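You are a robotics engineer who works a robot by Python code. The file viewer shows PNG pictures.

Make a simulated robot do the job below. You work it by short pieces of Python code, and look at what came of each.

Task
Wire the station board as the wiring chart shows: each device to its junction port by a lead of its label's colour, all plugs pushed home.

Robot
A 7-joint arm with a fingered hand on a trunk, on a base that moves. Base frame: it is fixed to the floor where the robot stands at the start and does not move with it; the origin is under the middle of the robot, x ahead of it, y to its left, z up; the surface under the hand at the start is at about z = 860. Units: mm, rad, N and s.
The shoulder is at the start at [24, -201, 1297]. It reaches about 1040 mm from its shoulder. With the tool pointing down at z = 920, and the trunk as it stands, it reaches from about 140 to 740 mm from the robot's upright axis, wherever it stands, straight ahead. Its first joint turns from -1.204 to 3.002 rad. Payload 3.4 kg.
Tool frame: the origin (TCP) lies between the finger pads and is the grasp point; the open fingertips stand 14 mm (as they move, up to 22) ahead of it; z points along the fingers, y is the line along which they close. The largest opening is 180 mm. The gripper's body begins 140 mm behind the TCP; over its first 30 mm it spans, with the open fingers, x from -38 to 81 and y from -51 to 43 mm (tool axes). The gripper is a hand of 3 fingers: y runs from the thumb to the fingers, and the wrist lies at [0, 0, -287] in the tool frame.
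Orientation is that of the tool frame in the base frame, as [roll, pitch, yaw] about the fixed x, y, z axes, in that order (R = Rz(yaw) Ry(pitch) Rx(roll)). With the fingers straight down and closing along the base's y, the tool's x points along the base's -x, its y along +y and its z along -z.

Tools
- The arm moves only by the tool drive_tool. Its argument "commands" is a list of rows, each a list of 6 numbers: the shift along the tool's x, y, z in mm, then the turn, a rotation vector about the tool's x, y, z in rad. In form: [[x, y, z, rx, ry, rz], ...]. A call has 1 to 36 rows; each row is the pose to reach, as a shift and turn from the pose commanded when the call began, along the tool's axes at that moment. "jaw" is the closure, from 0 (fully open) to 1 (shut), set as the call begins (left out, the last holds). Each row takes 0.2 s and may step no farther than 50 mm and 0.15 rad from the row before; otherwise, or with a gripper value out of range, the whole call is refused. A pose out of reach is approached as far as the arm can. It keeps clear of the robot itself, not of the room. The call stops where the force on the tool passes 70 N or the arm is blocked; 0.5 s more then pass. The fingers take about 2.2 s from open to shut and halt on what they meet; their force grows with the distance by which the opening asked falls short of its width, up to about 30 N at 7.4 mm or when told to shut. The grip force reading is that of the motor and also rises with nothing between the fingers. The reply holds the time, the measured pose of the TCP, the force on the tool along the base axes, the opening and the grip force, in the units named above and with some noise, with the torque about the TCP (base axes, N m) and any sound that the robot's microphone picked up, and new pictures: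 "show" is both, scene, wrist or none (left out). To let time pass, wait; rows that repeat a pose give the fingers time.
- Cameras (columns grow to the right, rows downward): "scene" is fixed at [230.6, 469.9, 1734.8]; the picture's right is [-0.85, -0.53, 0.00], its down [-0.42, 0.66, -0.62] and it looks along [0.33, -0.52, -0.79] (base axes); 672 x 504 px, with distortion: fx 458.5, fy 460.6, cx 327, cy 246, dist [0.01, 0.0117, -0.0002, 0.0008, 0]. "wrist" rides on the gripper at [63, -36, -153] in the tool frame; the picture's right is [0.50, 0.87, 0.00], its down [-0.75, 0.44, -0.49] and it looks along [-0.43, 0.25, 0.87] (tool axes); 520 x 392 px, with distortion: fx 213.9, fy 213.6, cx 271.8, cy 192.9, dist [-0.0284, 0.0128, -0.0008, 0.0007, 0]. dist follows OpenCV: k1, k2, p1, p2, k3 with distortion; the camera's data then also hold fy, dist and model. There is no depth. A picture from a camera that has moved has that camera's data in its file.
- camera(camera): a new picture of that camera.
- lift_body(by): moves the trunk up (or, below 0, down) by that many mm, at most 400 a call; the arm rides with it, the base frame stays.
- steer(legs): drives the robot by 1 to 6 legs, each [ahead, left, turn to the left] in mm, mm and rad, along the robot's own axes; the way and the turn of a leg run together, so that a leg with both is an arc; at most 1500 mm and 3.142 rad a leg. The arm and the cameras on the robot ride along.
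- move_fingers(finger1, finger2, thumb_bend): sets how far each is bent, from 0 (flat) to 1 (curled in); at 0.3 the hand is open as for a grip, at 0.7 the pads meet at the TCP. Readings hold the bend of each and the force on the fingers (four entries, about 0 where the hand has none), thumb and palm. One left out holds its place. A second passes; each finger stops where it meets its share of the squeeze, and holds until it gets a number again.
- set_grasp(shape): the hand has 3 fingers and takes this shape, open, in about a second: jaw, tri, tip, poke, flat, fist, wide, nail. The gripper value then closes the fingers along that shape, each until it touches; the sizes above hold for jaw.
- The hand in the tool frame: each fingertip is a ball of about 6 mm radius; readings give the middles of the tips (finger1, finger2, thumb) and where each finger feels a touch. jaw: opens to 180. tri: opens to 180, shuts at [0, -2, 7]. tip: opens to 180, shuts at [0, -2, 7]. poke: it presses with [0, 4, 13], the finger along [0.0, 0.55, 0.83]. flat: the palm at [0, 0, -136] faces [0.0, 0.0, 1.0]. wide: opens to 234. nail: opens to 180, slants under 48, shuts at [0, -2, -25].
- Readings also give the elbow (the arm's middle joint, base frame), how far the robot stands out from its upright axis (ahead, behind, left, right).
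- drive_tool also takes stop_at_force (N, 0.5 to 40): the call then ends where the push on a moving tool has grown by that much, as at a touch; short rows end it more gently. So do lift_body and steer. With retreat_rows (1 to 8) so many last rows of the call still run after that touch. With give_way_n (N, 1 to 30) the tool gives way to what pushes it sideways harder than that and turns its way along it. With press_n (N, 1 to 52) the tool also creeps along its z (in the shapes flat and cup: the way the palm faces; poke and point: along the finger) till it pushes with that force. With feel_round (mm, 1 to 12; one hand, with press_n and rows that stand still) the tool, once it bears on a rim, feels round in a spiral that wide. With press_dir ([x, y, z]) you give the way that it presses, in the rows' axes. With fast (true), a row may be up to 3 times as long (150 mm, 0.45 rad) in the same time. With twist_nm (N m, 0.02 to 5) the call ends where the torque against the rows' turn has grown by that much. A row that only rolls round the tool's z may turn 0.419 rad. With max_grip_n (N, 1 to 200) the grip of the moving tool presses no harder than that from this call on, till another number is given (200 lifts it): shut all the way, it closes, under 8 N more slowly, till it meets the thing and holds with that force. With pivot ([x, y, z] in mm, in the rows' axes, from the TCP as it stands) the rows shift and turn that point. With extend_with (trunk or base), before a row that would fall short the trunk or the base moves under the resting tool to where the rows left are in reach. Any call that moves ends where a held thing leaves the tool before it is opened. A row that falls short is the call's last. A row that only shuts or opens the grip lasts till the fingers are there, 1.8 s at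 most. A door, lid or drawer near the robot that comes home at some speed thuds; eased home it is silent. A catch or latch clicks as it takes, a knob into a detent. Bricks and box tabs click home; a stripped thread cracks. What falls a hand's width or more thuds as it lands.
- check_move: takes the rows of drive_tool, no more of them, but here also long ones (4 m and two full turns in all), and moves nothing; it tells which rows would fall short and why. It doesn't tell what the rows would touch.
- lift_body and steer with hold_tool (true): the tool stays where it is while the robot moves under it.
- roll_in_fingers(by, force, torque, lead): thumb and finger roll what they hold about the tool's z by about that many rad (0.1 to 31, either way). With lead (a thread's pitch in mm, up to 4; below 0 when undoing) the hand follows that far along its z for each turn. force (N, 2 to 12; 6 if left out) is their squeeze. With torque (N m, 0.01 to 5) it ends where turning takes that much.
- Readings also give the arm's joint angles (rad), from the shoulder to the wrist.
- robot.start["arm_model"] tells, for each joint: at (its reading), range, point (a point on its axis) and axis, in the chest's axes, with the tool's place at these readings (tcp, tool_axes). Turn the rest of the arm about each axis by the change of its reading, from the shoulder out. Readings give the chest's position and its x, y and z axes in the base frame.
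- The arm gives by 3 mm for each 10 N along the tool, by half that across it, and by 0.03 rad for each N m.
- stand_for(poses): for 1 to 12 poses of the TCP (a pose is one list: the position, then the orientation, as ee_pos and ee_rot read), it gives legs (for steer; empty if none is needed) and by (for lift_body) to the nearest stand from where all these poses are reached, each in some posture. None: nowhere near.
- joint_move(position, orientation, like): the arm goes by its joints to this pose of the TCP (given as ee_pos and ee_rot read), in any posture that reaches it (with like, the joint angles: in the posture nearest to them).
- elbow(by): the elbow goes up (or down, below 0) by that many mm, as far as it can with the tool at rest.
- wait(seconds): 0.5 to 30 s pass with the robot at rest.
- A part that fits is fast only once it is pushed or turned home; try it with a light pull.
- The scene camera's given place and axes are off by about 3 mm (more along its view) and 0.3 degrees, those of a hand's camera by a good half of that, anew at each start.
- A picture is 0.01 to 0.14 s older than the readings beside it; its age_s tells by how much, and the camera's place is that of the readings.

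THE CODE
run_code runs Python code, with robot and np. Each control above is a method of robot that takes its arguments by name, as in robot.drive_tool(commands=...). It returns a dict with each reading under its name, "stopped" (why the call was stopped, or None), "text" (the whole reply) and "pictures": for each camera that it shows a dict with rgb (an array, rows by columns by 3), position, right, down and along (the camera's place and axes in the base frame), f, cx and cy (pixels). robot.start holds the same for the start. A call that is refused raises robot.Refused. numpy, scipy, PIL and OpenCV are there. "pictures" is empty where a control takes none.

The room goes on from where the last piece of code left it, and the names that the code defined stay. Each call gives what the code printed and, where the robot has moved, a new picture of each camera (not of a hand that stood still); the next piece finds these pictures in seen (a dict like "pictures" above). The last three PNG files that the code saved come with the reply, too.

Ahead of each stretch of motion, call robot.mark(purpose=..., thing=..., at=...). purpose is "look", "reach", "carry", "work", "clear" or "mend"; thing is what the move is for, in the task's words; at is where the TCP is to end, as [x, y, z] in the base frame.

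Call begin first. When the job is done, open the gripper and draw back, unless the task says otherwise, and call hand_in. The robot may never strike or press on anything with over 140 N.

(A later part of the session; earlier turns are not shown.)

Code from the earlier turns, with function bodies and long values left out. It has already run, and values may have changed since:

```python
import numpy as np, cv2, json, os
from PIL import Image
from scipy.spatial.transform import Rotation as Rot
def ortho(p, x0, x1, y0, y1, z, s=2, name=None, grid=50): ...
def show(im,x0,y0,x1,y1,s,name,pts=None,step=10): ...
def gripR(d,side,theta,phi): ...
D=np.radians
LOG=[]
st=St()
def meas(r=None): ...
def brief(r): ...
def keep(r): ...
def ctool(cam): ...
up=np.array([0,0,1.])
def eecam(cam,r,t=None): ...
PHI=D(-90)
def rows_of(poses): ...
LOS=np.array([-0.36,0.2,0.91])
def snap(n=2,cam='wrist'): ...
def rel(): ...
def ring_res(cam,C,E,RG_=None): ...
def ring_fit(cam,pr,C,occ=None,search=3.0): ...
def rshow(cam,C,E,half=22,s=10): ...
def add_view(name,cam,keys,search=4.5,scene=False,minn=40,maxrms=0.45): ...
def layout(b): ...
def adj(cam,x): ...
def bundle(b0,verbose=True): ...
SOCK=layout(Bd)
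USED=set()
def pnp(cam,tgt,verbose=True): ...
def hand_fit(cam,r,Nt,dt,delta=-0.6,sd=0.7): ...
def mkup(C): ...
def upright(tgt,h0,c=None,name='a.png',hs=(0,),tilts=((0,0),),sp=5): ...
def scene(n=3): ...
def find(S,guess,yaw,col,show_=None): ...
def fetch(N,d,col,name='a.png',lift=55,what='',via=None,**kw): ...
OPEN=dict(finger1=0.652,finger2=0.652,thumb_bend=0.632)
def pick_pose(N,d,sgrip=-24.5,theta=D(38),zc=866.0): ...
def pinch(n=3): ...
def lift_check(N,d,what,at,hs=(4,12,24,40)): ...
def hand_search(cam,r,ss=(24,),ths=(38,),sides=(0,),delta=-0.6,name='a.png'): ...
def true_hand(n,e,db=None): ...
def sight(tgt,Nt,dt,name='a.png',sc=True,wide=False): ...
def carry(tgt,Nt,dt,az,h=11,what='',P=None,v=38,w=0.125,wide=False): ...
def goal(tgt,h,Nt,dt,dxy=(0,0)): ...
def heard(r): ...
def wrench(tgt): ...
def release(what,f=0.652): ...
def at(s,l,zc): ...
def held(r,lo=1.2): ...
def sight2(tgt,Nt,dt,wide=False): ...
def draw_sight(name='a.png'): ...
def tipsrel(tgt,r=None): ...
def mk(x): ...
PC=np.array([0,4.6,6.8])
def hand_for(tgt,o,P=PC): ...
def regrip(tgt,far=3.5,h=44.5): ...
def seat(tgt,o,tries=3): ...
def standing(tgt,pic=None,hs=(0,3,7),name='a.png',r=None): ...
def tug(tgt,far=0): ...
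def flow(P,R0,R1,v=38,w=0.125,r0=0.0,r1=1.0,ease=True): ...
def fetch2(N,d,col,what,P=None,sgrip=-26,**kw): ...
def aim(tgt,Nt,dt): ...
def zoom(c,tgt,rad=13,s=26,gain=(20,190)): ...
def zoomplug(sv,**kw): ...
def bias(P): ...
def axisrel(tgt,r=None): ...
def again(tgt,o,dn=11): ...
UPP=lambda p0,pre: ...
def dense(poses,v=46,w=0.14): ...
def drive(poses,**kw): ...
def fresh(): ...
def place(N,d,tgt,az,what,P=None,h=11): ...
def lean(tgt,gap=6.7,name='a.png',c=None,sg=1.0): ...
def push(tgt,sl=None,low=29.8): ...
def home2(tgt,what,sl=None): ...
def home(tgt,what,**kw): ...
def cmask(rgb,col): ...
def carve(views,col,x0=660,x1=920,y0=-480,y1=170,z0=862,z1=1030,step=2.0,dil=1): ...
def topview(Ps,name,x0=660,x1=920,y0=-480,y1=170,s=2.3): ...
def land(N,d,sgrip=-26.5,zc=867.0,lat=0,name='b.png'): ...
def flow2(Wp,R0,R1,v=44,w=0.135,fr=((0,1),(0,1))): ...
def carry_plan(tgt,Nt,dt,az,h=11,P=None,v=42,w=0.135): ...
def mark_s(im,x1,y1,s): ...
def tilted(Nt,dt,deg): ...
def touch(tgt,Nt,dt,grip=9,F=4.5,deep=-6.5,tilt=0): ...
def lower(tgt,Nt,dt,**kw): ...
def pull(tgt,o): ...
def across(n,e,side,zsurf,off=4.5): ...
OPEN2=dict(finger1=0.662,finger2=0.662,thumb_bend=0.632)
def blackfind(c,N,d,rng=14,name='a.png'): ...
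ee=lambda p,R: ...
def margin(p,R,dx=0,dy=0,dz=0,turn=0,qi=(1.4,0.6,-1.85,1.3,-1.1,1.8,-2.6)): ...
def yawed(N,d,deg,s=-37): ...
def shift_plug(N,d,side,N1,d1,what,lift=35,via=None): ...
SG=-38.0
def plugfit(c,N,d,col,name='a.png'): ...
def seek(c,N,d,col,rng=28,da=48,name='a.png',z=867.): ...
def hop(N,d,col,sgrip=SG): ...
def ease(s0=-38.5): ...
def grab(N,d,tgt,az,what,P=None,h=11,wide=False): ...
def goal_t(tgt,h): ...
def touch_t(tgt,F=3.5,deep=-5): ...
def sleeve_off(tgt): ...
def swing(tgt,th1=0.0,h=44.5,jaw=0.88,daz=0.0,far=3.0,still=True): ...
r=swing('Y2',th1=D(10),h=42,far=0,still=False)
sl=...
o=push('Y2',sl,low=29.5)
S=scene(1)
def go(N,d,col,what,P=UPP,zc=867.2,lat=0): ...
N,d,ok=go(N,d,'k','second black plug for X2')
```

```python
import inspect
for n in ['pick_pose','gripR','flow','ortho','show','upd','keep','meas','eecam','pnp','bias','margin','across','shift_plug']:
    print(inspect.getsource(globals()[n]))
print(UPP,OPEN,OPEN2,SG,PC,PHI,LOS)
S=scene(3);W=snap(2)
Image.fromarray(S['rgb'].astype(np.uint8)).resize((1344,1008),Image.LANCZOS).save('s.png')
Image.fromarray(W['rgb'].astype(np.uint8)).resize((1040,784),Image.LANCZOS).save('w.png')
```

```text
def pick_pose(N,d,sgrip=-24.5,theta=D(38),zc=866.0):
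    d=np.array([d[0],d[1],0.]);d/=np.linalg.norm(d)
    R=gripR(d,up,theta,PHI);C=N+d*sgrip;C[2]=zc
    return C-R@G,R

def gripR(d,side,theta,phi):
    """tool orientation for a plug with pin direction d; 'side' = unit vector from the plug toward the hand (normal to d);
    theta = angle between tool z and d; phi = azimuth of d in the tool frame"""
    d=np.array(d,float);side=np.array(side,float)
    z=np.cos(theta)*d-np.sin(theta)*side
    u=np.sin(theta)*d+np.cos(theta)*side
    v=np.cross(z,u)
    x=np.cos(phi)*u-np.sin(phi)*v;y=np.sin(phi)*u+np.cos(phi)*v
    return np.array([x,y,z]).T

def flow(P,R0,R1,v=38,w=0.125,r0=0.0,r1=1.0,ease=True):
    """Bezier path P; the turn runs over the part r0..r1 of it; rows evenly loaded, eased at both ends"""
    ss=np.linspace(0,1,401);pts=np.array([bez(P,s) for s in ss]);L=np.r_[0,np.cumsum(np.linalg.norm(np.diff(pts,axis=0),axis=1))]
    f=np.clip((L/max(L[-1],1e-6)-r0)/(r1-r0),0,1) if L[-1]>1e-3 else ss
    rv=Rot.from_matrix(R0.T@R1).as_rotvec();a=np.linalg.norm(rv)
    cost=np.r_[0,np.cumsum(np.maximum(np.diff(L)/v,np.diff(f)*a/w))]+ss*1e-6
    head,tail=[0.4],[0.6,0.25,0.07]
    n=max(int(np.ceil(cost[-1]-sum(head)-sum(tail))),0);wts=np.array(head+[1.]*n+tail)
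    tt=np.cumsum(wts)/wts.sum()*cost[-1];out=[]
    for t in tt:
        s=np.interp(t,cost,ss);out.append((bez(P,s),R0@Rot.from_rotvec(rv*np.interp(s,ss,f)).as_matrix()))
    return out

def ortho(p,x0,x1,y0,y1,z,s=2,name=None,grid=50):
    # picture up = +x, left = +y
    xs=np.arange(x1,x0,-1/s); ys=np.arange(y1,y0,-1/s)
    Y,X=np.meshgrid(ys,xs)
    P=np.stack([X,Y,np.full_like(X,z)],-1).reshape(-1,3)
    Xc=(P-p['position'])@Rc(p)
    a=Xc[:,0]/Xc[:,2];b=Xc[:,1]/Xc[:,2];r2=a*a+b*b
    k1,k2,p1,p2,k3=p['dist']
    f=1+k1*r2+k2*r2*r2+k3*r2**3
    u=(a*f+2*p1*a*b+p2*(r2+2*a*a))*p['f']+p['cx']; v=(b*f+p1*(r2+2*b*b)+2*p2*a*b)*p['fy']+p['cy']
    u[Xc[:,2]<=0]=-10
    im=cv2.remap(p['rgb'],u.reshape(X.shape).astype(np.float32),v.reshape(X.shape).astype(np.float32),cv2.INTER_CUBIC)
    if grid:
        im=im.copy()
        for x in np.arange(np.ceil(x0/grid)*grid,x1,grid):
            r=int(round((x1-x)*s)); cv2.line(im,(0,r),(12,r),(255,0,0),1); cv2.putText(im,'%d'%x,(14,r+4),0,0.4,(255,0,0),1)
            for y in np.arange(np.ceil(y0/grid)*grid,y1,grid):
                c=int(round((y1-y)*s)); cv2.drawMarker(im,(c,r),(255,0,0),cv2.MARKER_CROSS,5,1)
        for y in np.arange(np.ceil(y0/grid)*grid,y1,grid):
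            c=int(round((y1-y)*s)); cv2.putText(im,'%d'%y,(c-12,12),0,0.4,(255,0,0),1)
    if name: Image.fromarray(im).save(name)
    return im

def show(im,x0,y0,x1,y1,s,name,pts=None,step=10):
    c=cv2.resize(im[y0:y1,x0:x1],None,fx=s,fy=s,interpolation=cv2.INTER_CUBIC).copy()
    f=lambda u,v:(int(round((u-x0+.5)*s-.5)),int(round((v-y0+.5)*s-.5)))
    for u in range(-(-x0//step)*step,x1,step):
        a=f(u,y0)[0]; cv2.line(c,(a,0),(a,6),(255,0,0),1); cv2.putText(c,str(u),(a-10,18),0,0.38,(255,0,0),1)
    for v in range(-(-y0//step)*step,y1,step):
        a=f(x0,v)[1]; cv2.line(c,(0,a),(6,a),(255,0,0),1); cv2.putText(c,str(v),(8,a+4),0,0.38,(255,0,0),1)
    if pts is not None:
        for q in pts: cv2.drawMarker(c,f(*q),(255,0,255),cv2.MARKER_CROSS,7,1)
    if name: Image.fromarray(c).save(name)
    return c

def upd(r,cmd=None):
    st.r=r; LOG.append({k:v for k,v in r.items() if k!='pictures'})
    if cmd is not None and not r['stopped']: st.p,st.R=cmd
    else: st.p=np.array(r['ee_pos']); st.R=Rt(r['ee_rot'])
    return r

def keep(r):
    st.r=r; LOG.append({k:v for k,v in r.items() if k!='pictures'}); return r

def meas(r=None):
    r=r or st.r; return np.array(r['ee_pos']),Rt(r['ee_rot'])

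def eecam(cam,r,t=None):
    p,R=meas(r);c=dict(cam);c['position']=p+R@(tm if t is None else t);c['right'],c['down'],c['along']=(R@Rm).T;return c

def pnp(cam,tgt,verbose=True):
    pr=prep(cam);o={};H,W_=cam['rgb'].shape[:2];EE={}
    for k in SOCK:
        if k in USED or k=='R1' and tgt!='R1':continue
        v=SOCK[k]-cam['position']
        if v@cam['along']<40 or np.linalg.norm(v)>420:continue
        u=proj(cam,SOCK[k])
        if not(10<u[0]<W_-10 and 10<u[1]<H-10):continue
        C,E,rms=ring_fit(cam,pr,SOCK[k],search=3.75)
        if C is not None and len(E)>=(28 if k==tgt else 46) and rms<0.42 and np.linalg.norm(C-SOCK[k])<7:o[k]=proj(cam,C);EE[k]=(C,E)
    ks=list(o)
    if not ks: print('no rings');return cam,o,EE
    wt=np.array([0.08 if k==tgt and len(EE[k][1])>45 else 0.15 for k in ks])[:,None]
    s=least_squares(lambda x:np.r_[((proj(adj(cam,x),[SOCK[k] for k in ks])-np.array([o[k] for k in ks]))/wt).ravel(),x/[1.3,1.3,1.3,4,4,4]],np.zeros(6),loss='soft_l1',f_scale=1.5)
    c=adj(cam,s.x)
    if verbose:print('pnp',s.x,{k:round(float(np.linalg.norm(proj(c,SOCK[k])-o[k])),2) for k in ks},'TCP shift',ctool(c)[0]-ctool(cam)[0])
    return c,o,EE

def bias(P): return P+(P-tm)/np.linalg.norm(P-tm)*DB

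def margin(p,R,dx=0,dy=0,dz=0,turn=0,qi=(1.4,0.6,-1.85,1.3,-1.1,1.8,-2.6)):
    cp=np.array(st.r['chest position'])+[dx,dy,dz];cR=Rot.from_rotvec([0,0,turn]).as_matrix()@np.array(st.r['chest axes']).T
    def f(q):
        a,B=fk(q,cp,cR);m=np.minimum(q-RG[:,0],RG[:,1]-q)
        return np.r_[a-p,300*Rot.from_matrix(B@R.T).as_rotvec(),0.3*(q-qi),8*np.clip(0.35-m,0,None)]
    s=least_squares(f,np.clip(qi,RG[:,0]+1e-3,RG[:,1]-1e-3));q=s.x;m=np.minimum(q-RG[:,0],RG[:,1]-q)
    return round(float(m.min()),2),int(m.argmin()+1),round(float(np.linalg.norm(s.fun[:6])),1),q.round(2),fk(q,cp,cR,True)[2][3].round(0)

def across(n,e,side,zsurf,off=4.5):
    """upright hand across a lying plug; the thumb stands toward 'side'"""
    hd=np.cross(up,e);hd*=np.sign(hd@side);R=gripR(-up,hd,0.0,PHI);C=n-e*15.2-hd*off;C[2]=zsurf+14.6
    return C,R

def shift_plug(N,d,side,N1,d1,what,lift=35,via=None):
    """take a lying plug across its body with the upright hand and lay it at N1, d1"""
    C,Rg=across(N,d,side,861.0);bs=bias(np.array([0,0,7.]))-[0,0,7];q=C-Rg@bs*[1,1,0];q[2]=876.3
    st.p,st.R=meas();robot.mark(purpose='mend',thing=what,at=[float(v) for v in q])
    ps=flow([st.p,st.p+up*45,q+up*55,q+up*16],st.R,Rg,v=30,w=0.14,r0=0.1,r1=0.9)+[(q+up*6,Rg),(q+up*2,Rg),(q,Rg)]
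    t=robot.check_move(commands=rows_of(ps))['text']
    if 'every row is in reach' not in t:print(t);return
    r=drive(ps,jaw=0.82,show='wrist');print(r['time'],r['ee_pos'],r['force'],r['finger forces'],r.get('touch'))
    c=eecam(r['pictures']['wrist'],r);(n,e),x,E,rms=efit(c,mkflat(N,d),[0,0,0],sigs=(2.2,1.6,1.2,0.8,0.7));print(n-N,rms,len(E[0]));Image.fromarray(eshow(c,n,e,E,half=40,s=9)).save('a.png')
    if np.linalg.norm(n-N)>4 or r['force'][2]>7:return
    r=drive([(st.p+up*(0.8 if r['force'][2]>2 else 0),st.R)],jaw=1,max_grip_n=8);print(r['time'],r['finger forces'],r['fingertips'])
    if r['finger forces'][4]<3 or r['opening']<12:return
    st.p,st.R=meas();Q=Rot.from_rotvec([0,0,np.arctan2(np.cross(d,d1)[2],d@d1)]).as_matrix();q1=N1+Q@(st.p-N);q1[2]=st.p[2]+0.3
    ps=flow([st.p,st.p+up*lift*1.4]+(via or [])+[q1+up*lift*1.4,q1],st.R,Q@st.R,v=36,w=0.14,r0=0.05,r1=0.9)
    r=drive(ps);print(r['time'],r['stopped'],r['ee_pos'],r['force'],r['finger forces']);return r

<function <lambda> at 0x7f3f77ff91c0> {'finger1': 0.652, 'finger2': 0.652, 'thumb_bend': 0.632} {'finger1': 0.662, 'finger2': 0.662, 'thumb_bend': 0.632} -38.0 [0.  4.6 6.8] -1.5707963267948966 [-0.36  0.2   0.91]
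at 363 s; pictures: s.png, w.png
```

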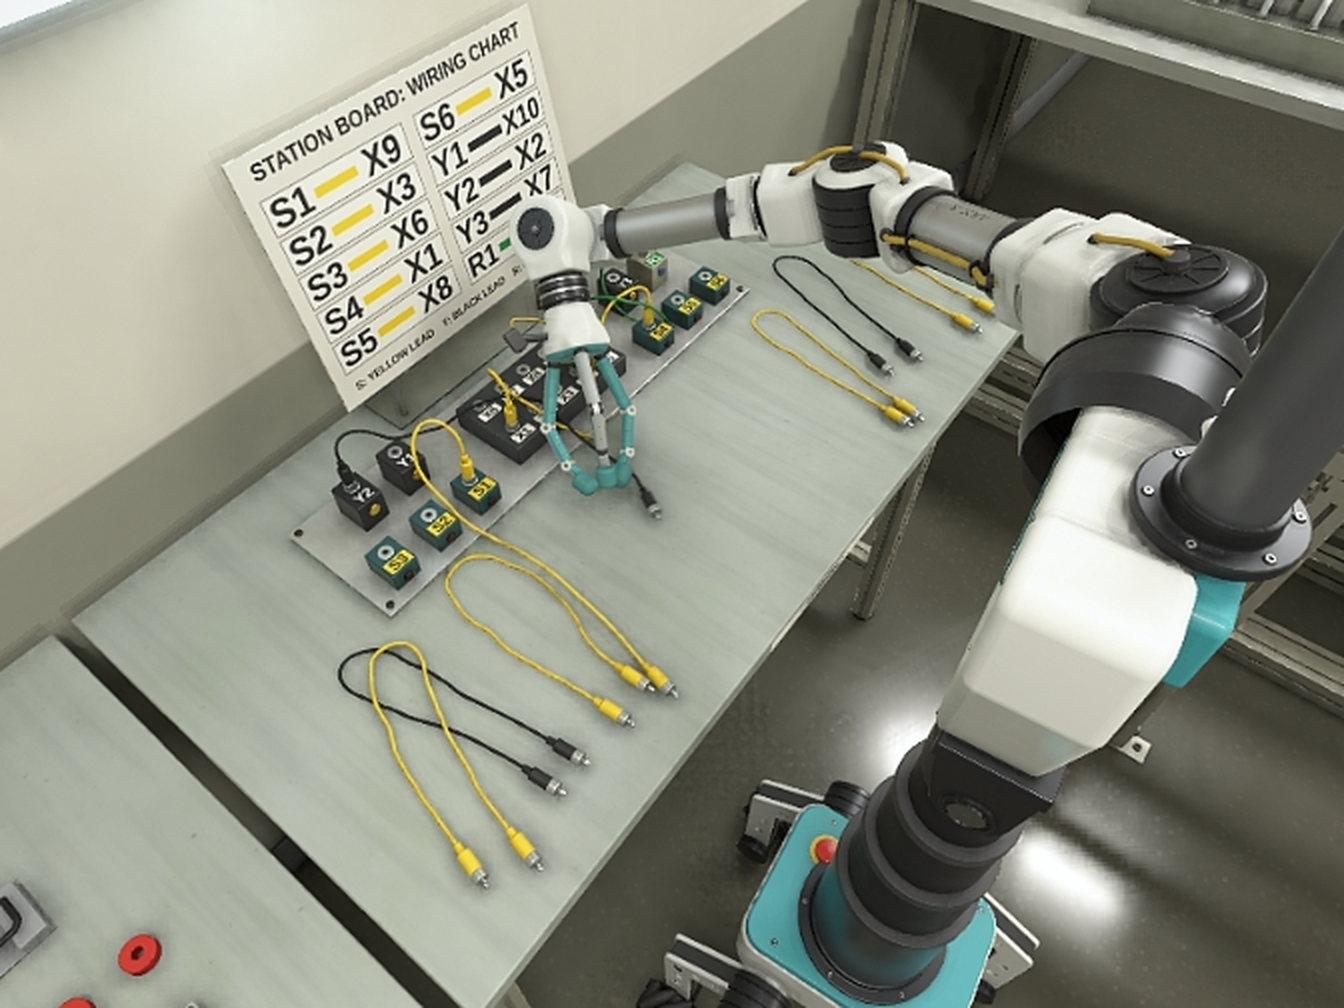

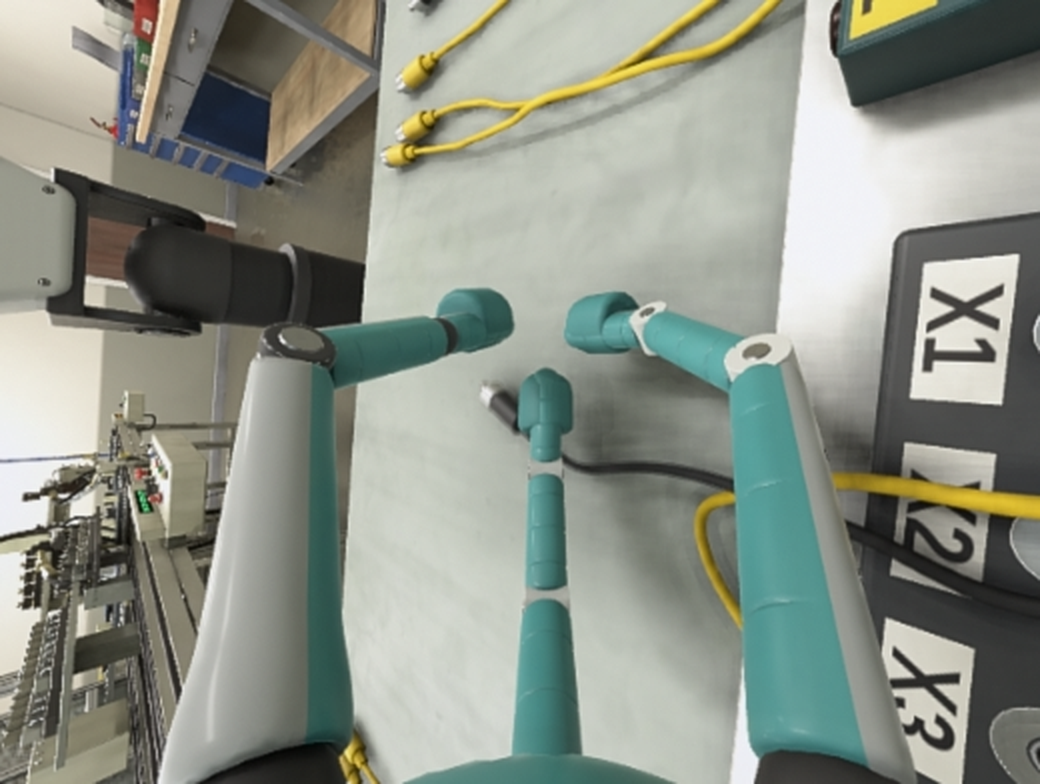

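```python
S=scene(3)
ortho(S,500,900,-260,120,867,s=2.5,name='s.png')
yaw=D(-30);d=-np.array([np.cos(yaw),np.sin(yaw),0]);
N,d=seek(S,np.array([575,-75,867.]),d,'k',rng=40,da=48,name='a.png')
```

```text
plug [ 569.1 -109.3  867. ] yaw -24.4 match 31 rms 0.22 n=144 moved [ -5.9 -34.3]
at 366 s; pictures: s.png, a.png
```

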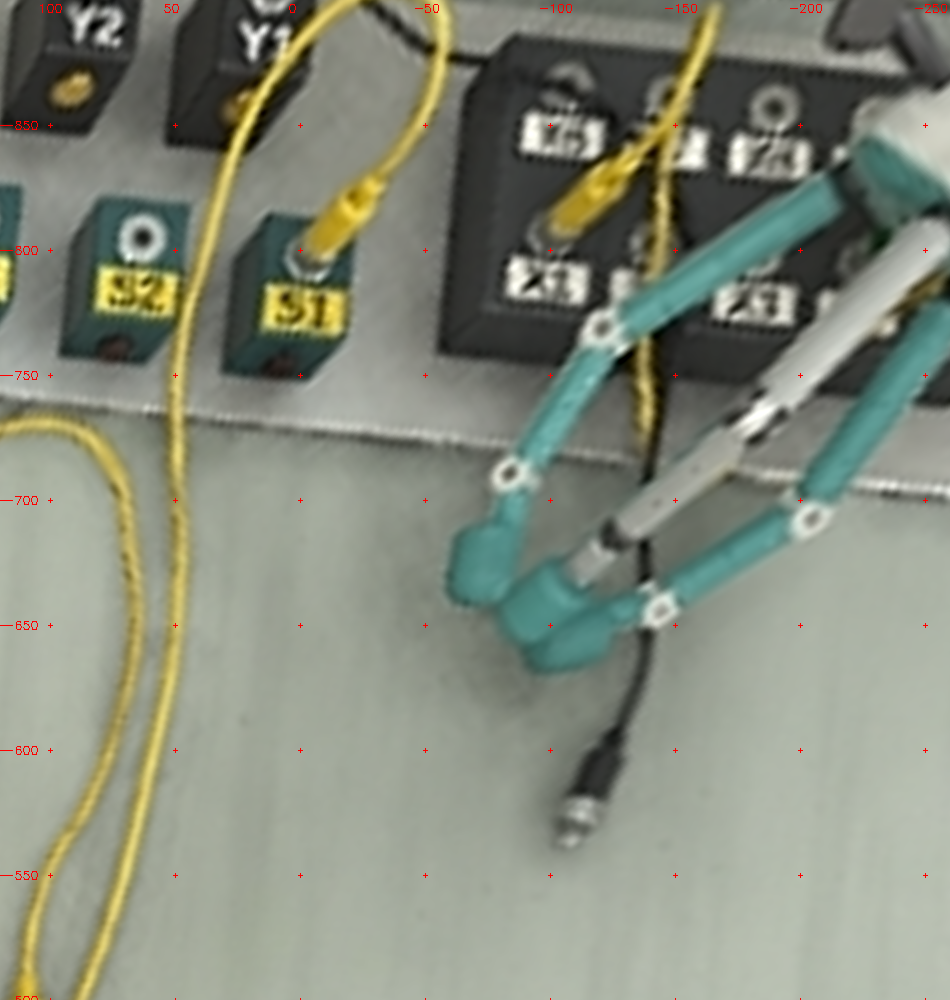

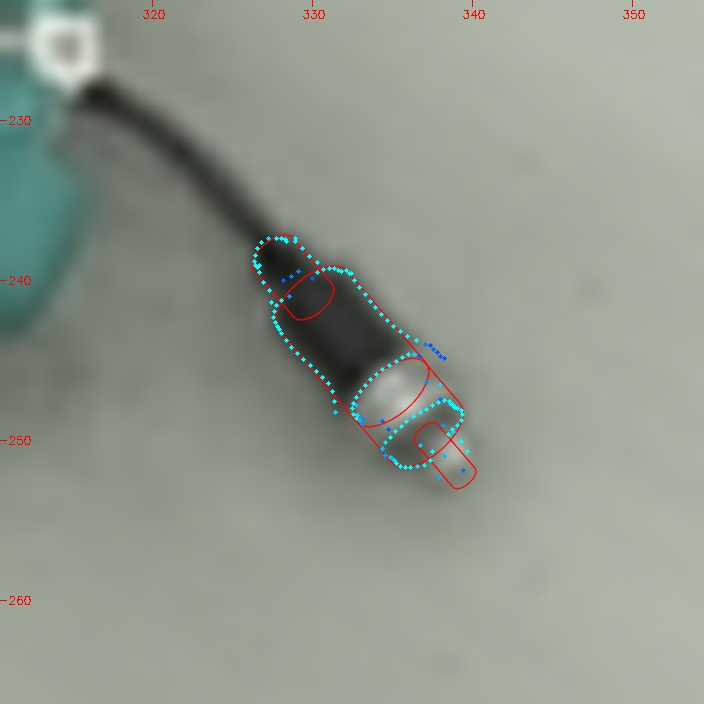

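```python
for i in range(4):
    S=scene(2);N1=N;N,d=seek(S,N,d,'k',rng=30,da=30,name='a.png')
    if np.linalg.norm(N-N1)<0.8:break
```

```text
plug [ 570.8 -132.1  867. ] yaw -18.2 match 33 rms 0.18 n=138 moved [  1.8 -22.8]
plug [ 571.8 -140.2  867. ] yaw -16.1 match 34 rms 0.22 n=146 moved [ 1.  -8.1]
plug [ 573.2 -148.   867. ] yaw -13.5 match 34 rms 0.22 n=146 moved [ 1.4 -7.8]
plug [ 575.2 -155.7  867. ] yaw -10.9 match 34 rms 0.21 n=145 moved [ 2.  -7.7]
at 372 s; pictures: a.png
```

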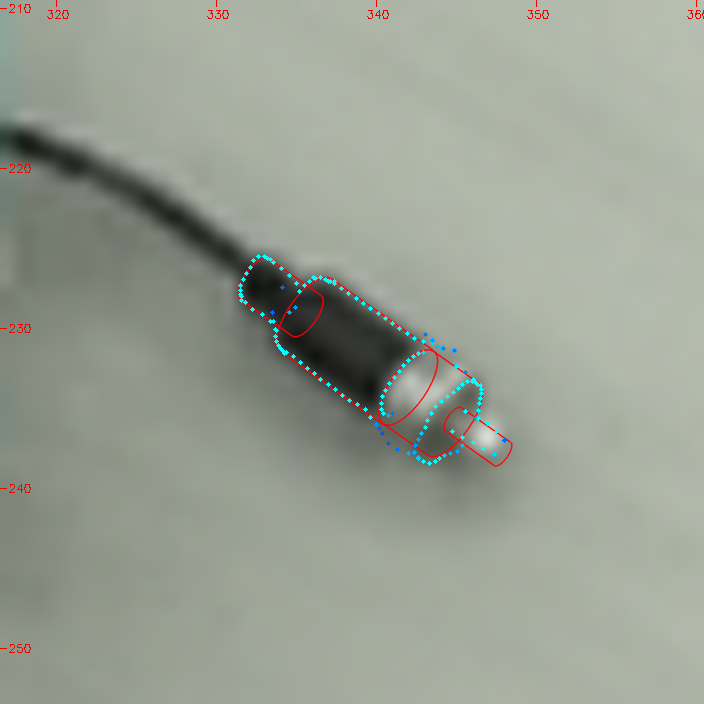

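```python
for i in range(14):
    S=scene(1);N1=N;N,d=seek(S,N,d,'k',rng=34,da=30,name='a.png')
    if np.linalg.norm(N-N1)<1.2:break
ortho(S,500,900,-300,80,867,s=2.5,name='s.png');
```

```text
plug [ 587.7 -154.9  867. ] yaw -3.6 match 34 rms 0.24 n=143 moved [12.5  0.8]
plug [ 587.7 -154.6  867. ] yaw -4.8 match 35 rms 0.26 n=145 moved [-0.   0.3]
at 375 s; pictures: a.png, s.png
```

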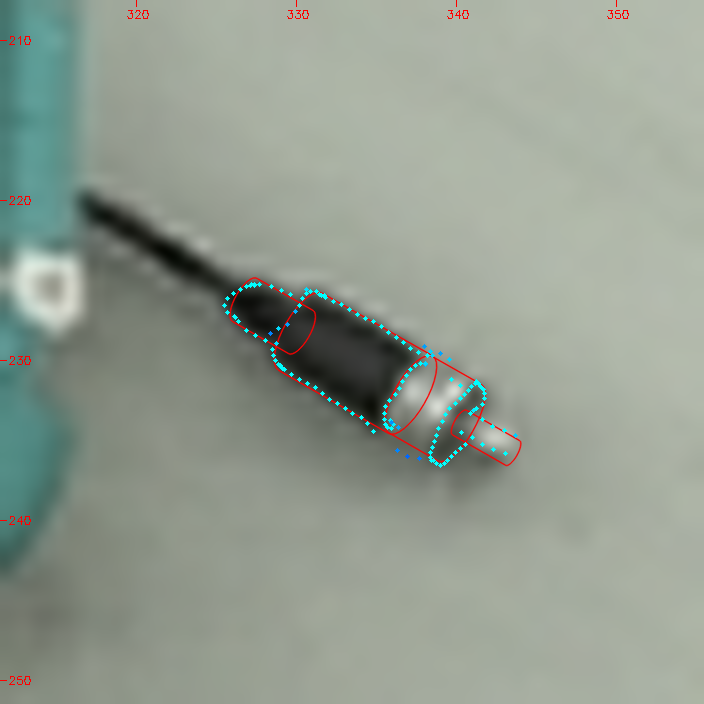

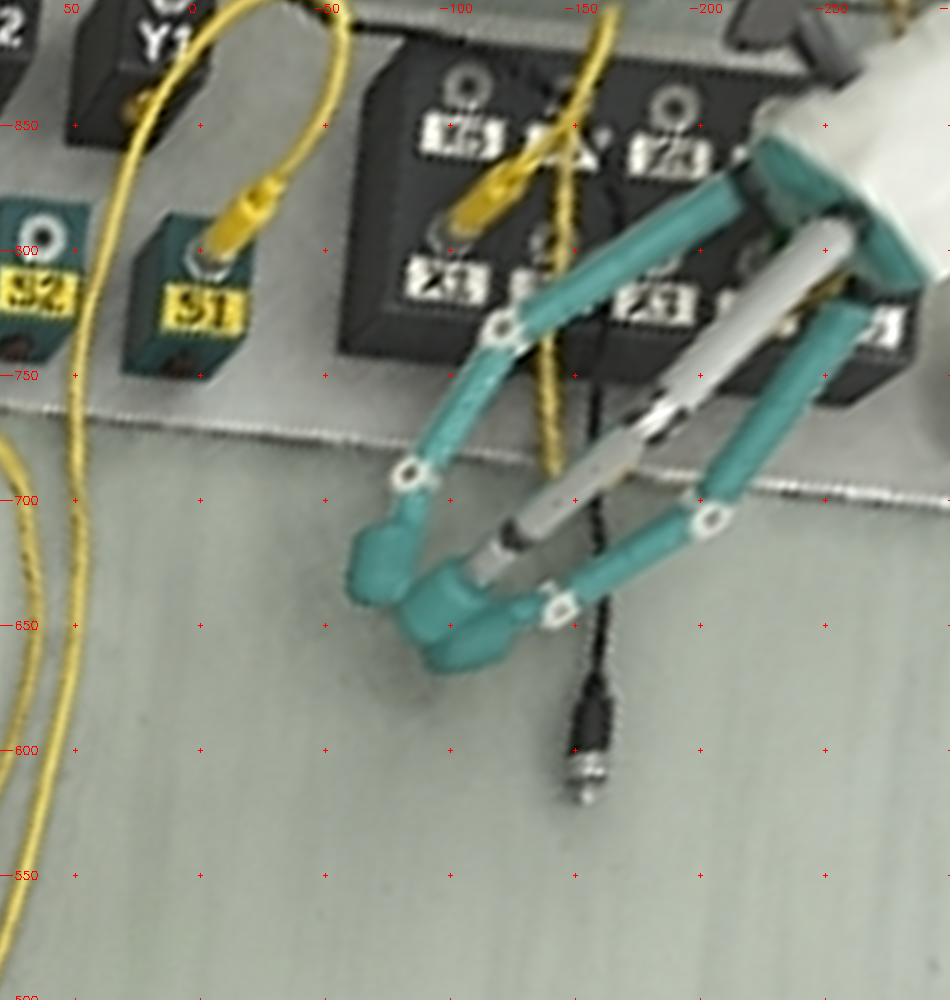

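```python
N,d=seek(scene(1),N,d,'k',rng=20,da=20,name=None)
st.p,st.R=meas();pp,Rp=pick_pose(N,d,sgrip=SG,zc=867.2);pre=pp-Rp@LOS*26+up*4
ps=flow([st.p,(st.p+pre)/2+up*14,pre],st.R,Rp,v=30,w=0.14)
t=robot.check_move(commands=rows_of(ps+[(pp,Rp)]))['text'];print(t)
if 'every row is in reach' in t:
    robot.mark(purpose='reach',thing='second plug of the black lead from Y2',at=[float(v) for v in pp])
    r=drive(ps,show='both');brief(r);c=eecam(r['pictures']['wrist'],r);st.cam=c;N,d=seek(c,N,d,'k',rng=14,da=20)
```

```text
plug [ 587.7 -154.6  867. ] yaw -4.9 match 34 rms 0.26 n=146 moved [ 0. -0.]
every row is in reach
fingertips at the last pose, as now bent (base frame): [[625.0, -145.0, 865.0], [624.0, -171.0, 865.0], [606.0, -157.0, 889.0]]
t 377.5 stop None pos [641.3, -149.5, 898.7] rot [-2.235, 0.002, 1.485] F [0.0, -0.2, 0.1] M [0.0, 0.0, 0.0] open 17.7 gf 0.1 
   ff [0.0, 0.0, 0.0, 0.0, 0.0, 0.1] tips [[12.7, 8.0, 8.5], [-13.2, 8.1, 7.5], [-0.6, -22.7, 6.8]] bend [0.66, 0.66, 0.63] q [1.452, 0.358, -2.136, 0.611, -0.89, 1.995, -2.873]
   extra {"joints allow a turn about the tool's z of": [5.934, 0.0]}
plug [ 586.6 -156.5  867. ] yaw -5.1 match 24 rms 0.26 n=104 moved [-1.1 -1.9]
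at 378 s; pictures: scene, wrist, a.png
```

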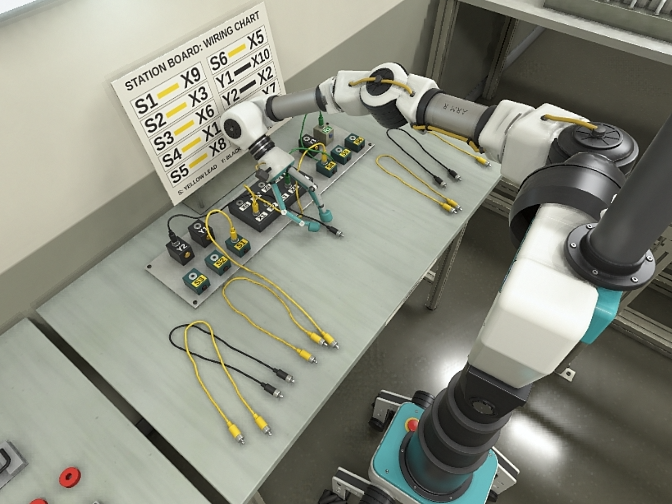

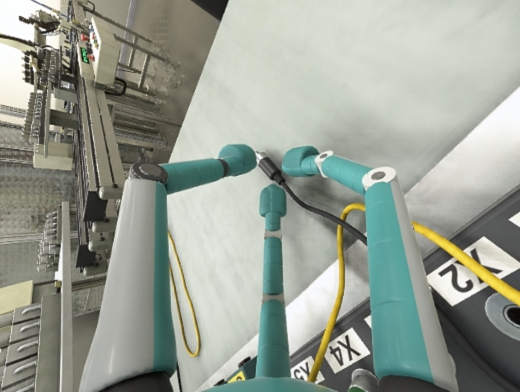

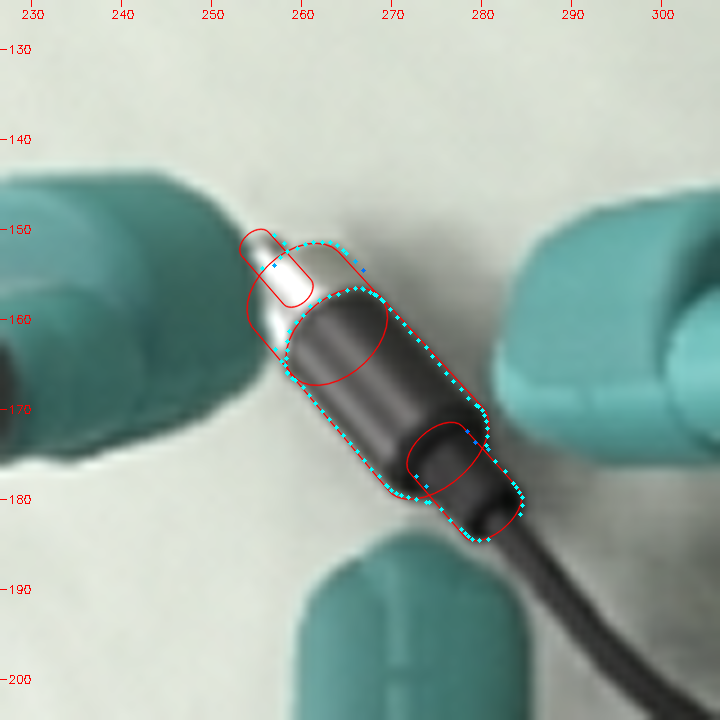

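```python
W=st.r['pictures']['wrist']['rgb'];show(W,290,170,470,390,5,'c.png');
N,d=land(N,d,sgrip=SG-0.5,zc=867.0)
```

```text
landed 378.9 [626.1, -161.7, 877.6] [0.9, 0.0, 2.4] [0.6, 0.8] [[11.3, 9.6, 15.2], [-10.7, 10.9, 14.1], None]
plug [ 585.82 -155.67  867.  ] yaw -5.8 rms 0.29 n=82 moved [-0.8  0.8  0. ]
tips in plug frame [[-39.5, 11.3, 0.9], [-39.7, -14.5, 1.3], [-21.3, -2.8, 24.3]]
at 379 s; pictures: scene, wrist, c.png, b.png
```

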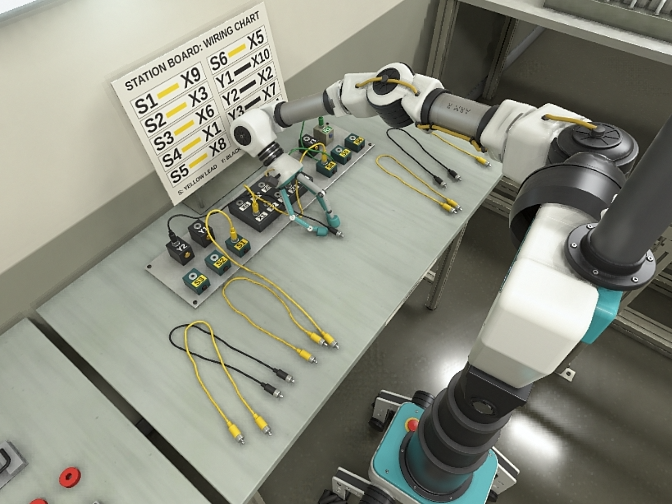

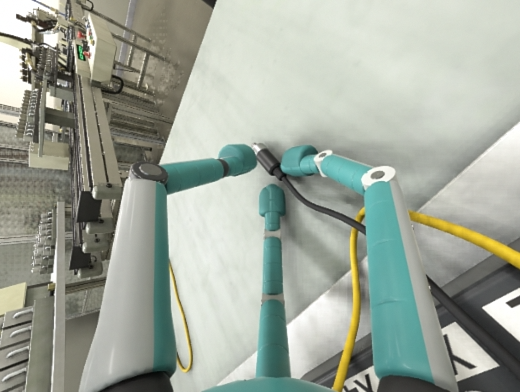

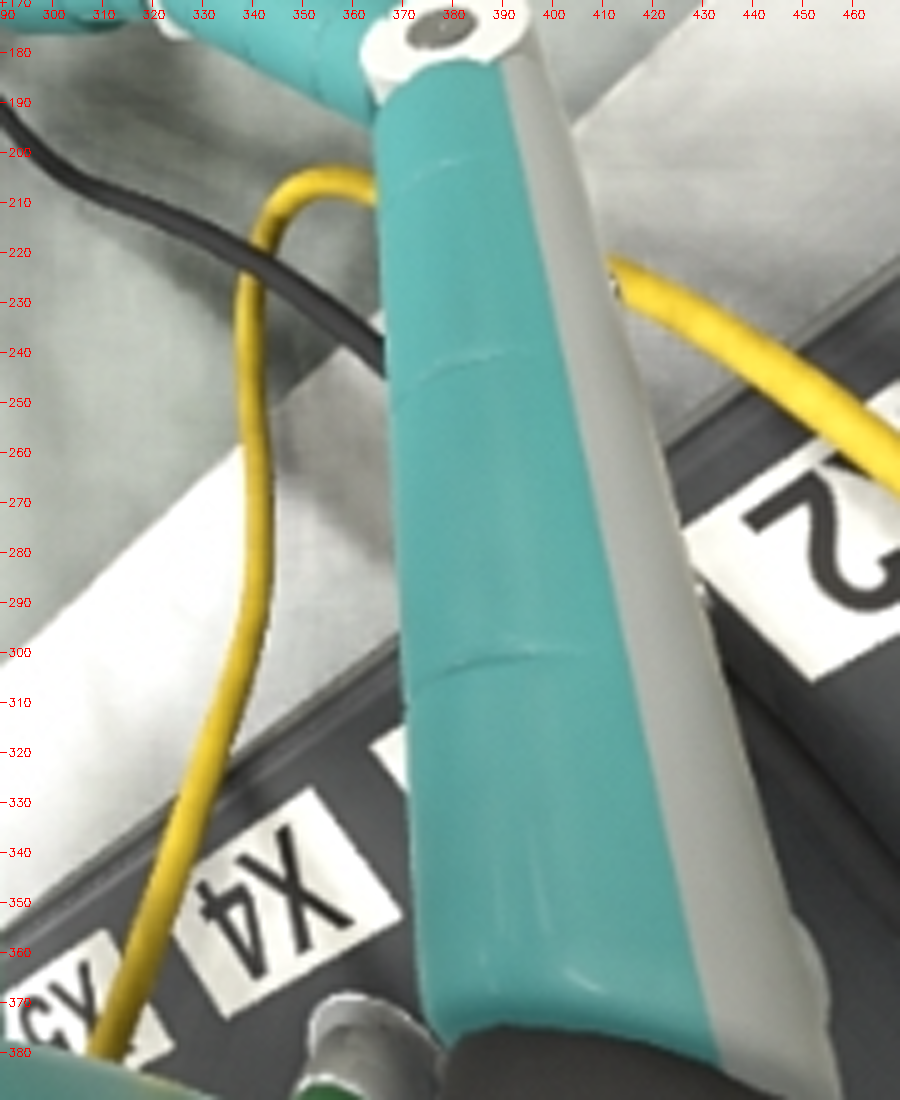

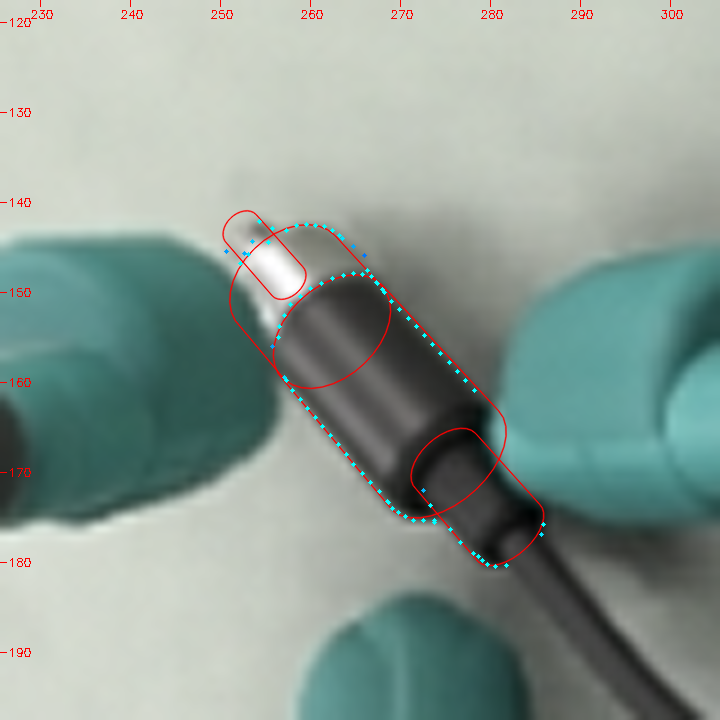

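```python
P=dict(via=[(652,-159,960),(745,-142,1070),(820,-132,1095),(800,-123,1030)],fr=((0,.02,.8,1),(0,0,1,1)))
Nt,dt=grab(N,d,'X2',D(6),'second plug of the black lead to X2',P=P,wide=True)
if Nt is not None:
    draw_sight('a.png');Image.fromarray(zoomplug(st.sv)).save('b.png');print(st.err,st.tilt,st.nE,st.nring)
```

```text
pinch 380.2 [3.3, 4.3] [[3.1, 1.4, 5.3], [-11.8, 5.8, 9.1]] [[-0.1, 2.8, 6.8], [-8.4, 5.7, 10.2], None] Fz 0.31
half width 8.0 centre -4.4 tips z [873.1 867.3] landing z 868.1
doubtful pinch
at 380 s; pictures: scene, wrist
```

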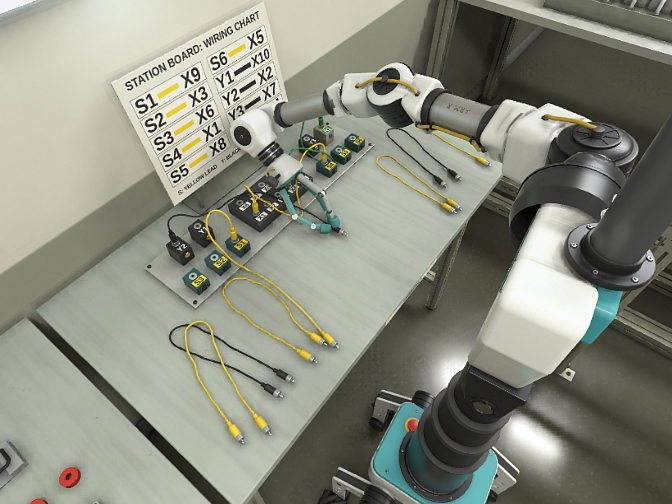

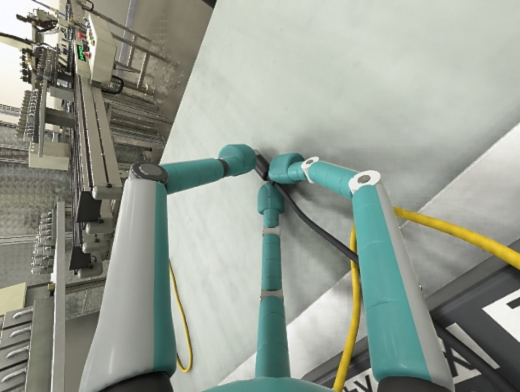

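```python
c=snap(2);show(c['rgb'].astype(np.uint8),220,120,330,230,8,'a.png')
n,e=seek(c,N+[0,-5,0],d,'k',rng=10,da=20,name='b.png')
p,R=meas();T=(np.array(st.r['fingertips'])@R.T+p-n)@np.array([e,np.cross(e,up),up]).T;print(T.round(1));print(st.r['text'])
```

```text
plug [ 582.  -163.8  867. ] yaw -4.9 match 22 rms 0.30 n=45 moved [-3.8 -3.1]
[[-40.1   9.1   6.1]
 [-39.8  -5.8   0.3]
 [-24.    5.4  24.2]]
time: 380.2
ee_pos: [625.8, -161.5, 877.5]
ee_rot: [-2.236, 0.002, 1.486]
force: [-0.1, -0.3, 0.4]
mean force: [0.0, 0.03, 0.31]
moment: [-0.01, -0.01, 0.02]
opening: 7.8
grip_force: 3.8
shape: fingers
bend: [0.71, 0.67, 0.63]
finger forces: [3.3, 4.3, 0.0, 0.1, 0.0, 0.0]
fingertips: [[3.1, 1.4, 5.3], [-11.8, 5.8, 9.1], [-0.6, -22.7, 6.8]]
touch: [[-0.1, 2.8, 6.8], [-8.4, 5.7, 10.2], -]
joint angles: [1.429, 0.403, -2.129, 0.674, -0.908, 1.948, -2.864]
elbow: [533.8, -278.2, 1201.0]
trunk travel left (down, up): [-382.0, 161.0]
robot x, y, heading: [153.8, 51.1, 0.001]
stands out: [759.0, 279.0, 258.0, 409.0]
chest position: [162.7, 46.5, 1276.9]
chest axes: [[0.9997, 0.0001, -0.0245], [0.0, 1.0, 0.0038], [0.0245, -0.0038, 0.9997]]
at 380 s; pictures: a.png, b.png
```

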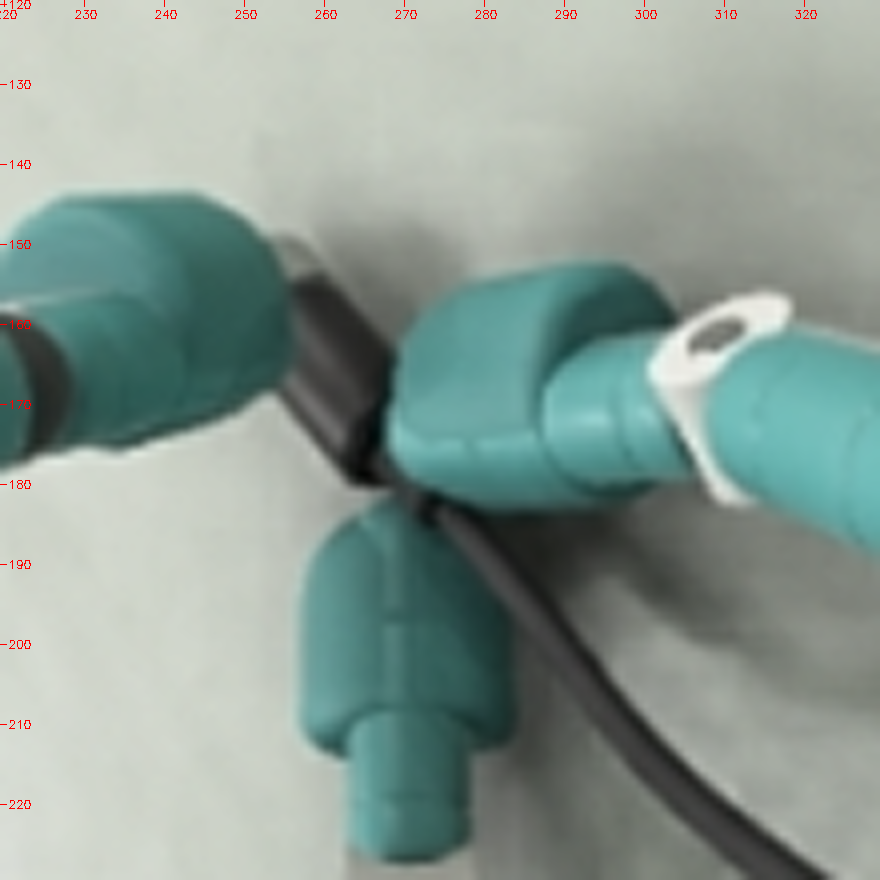

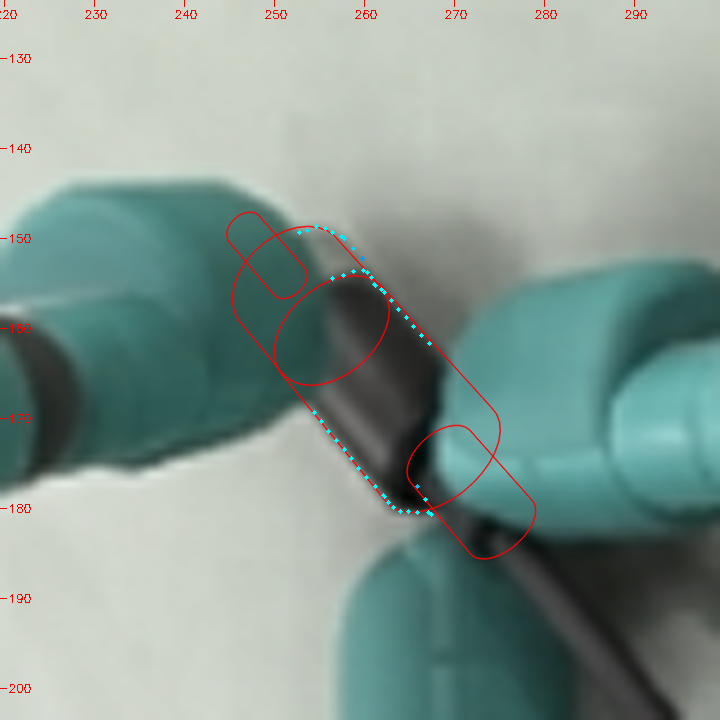

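```python
robot.mark(purpose='mend',thing='even out the pinch on the black plug',at=[float(v) for v in meas()[0]])
def fin(**k):
    r=keep(robot.move_fingers(**k));p,R=meas();T=np.array(r['fingertips'][:2]);print('  ',r['time'],r['bend'],r['finger forces'][:2],r['fingertips'][:2],r.get('touch'),'z',(T@R.T+p)[:,2].round(1),'Fz',r['mean force'][2]);return r
r=fin(finger1=0.683)
```

```text
381.2 [0.68, 0.66, 0.63] [0.0, 0.1] [[10.4, 4.9, 6.8], [-12.9, 4.8, 8.8]] None z [869.2 868.1] Fz 0.41
at 381 s; pictures: scene, wrist
```

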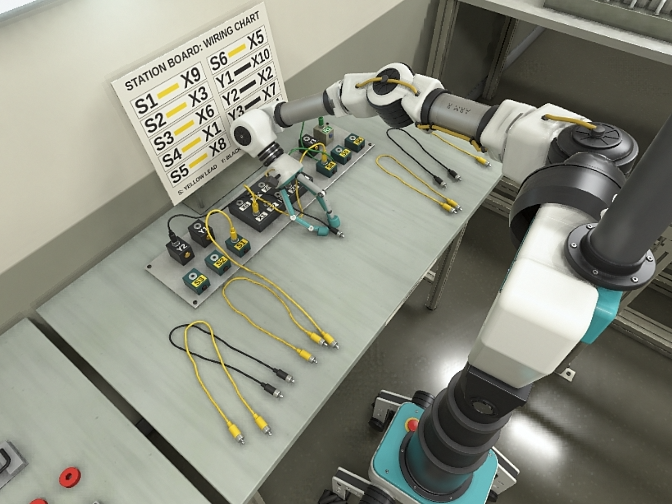

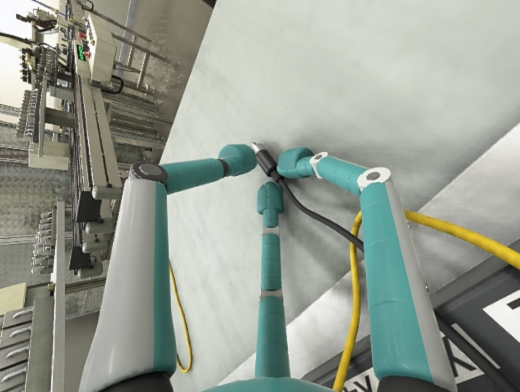

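```python
c=snap(2);N,d=seek(c,N,d,'k',rng=10,da=20,name='b.png')
p,R=meas();T=(np.array(st.r['fingertips'])@R.T+p-N)@np.array([d,np.cross(d,up),up]).T;print(T.round(1));print(st.p,p)
for L in LOG[-400:]:
    if L.get('shape')=='fingers' and min(L['finger forces'][:2])>0.3 and L['ee_pos'][2]<882: print(L['time'],L['ee_pos'],L['bend'],L['finger forces'][:2],L['fingertips'][:2],L['force'][2])
```

```text
plug [ 581.9 -156.1  867. ] yaw -9.0 match 25 rms 0.30 n=66 moved [-3.9 -0.4]
[[-41.2  11.6   2.2]
 [-41.2 -11.8   1.1]
 [-25.   -0.6  24. ]]
[ 626.56 -160.07  877.13] [ 625.8 -161.6  877.3]
53.5 [454.1, -201.0, 877.1] [0.67, 0.66, 0.66] [1.0, 0.9] [[11.6, 6.8, 8.4], [-12.0, 7.0, 7.4]] -0.2
57.4 [455.8, -201.6, 876.3] [0.67, 0.67, 0.66] [4.4, 4.6] [[11.6, 6.5, 8.7], [-11.2, 5.8, 9.7]] 0.6
106.9 [442.3, -185.3, 875.2] [0.67, 0.67, 0.61] [2.4, 1.9] [[12.3, 5.8, 7.1], [-12.5, 5.9, 6.7]] 3.6
108.4 [441.1, -185.9, 874.9] [0.68, 0.69, 0.61] [4.6, 1.8] [[10.6, 5.6, 6.8], [-8.3, 5.7, 5.7]] 4.6
109.4 [441.1, -185.8, 874.4] [0.68, 0.7, 0.61] [6.7, 3.9] [[11.1, 4.4, 7.9], [-5.0, 3.3, 4.8]] 2.7
113.1 [452.7, -185.7, 879.7] [0.68, 0.69, 0.61] [2.4, 2.4] [[8.4, 5.5, 7.1], [-8.4, 1.4, 8.3]] -0.2
116.1 [435.6, -181.7, 877.8] [0.65, 0.65, 0.63] [1.6, 1.2] [[15.3, 7.7, 6.8], [-15.2, 8.4, 7.8]] 2.0
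117.1 [435.9, -181.9, 878.1] [0.66, 0.66, 0.63] [2.2, 1.7] [[12.3, 7.2, 8.4], [-11.6, 7.0, 7.8]] 4.1
118.2 [435.2, -182.1, 875.5] [0.69, 0.68, 0.63] [2.4, 2.4] [[8.4, 3.8, 7.1], [-10.3, 4.2, 6.8]] -0.5
119.1 [435.3, -182.1, 875.6] [0.69, 0.68, 0.63] [5.1, 5.2] [[6.3, 3.8, 7.0], [-9.2, 5.0, 6.9]] 0.0
161.5 [429.5, -273.6, 877.6] [0.71, 0.66, 0.63] [2.4, 3.0] [[3.4, 1.6, 5.5], [-12.0, 6.5, 8.5]] 0.2
162.6 [429.5, -273.5, 877.5] [0.7, 0.68, 0.63] [3.3, 3.3] [[4.9, 3.3, 6.1], [-11.2, 3.9, 7.4]] 0.2
189.6 [415.9, -271.3, 876.6] [0.65, 0.65, 0.63] [0.4, 0.4] [[15.0, 7.8, 7.4], [-15.3, 7.5, 7.6]] 0.9
192.2 [415.8, -271.4, 876.4] [0.67, 0.66, 0.63] [1.2, 1.2] [[10.6, 3.3, 8.0], [-12.7, 6.4, 8.1]] 0.3
193.1 [415.8, -271.4, 876.4] [0.68, 0.66, 0.63] [4.3, 4.5] [[8.8, 5.5, 7.5], [-12.7, 6.4, 8.1]] 0.6
230.6 [444.9, -255.9, 876.8] [0.65, 0.65, 0.63] [1.2, 1.2] [[15.1, 8.5, 7.2], [-14.6, 8.3, 6.6]] 2.5
231.6 [445.2, -255.8, 877.2] [0.66, 0.66, 0.63] [1.9, 2.1] [[13.3, 7.5, 7.8], [-13.9, 7.1, 7.6]] 3.0
232.5 [445.7, -255.7, 876.4] [0.67, 0.67, 0.63] [2.9, 2.9] [[12.0, 5.0, 8.0], [-11.7, 5.6, 8.4]] -0.3
233.4 [445.8, -255.7, 876.6] [0.67, 0.67, 0.63] [4.1, 4.3] [[10.9, 5.3, 8.0], [-10.4, 7.1, 8.5]] 0.4
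252.3 [448.0, -48.4, 877.7] [0.65, 0.65, 0.63] [2.0, 1.9] [[15.0, 6.1, 6.7], [-15.5, 7.3, 7.0]] 3.9
253.2 [447.9, -46.5, 878.7] [0.65, 0.65, 0.63] [1.3, 1.9] [[15.5, 10.7, 6.0], [-15.0, 10.5, 7.4]] 3.8
254.9 [448.1, -47.3, 878.5] [0.66, 0.69, 0.63] [4.1, 4.0] [[14.6, 7.0, 9.2], [-8.4, 4.2, 7.0]] 0.6
272.3 [545.1, -51.6, 878.0] [0.65, 0.65, 0.63] [1.0, 1.0] [[14.6, 8.5, 7.1], [-15.1, 8.4, 6.4]] 1.6
273.7 [544.7, -51.4, 877.5] [0.67, 0.66, 0.63] [1.2, 2.4] [[11.4, 5.9, 7.8], [-12.5, 6.5, 8.2]] 0.8
274.6 [545.4, -52.8, 875.3] [0.69, 0.66, 0.63] [4.5, 5.3] [[9.5, 3.9, 7.3], [-13.3, 6.6, 9.2]] 0.5
332.8 [544.2, -25.9, 876.8] [0.66, 0.66, 0.63] [1.5, 2.3] [[12.5, 6.6, 8.7], [-12.8, 7.2, 8.2]] 3.7
333.4 [545.1, -27.2, 879.0] [0.66, 0.66, 0.63] [1.3, 2.2] [[12.5, 6.6, 8.7], [-12.8, 7.2, 8.2]] 3.0
334.8 [545.1, -26.8, 876.9] [0.68, 0.69, 0.63] [1.9, 1.8] [[10.0, 3.8, 7.2], [-8.1, 4.2, 6.7]] 0.8
335.9 [545.2, -26.9, 876.9] [0.68, 0.69, 0.63] [5.3, 5.3] [[9.0, 4.9, 6.7], [-6.7, 4.1, 7.7]] 0.0
378.9 [626.1, -161.7, 877.6] [0.66, 0.66, 0.63] [0.6, 0.8] [[13.3, 7.0, 6.7], [-12.5, 6.6, 6.7]] 2.4
380.2 [625.8, -161.5, 877.5] [0.71, 0.67, 0.63] [3.3, 4.3] [[3.1, 1.4, 5.3], [-11.8, 5.8, 9.1]] 0.4
at 381 s; pictures: b.png
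```

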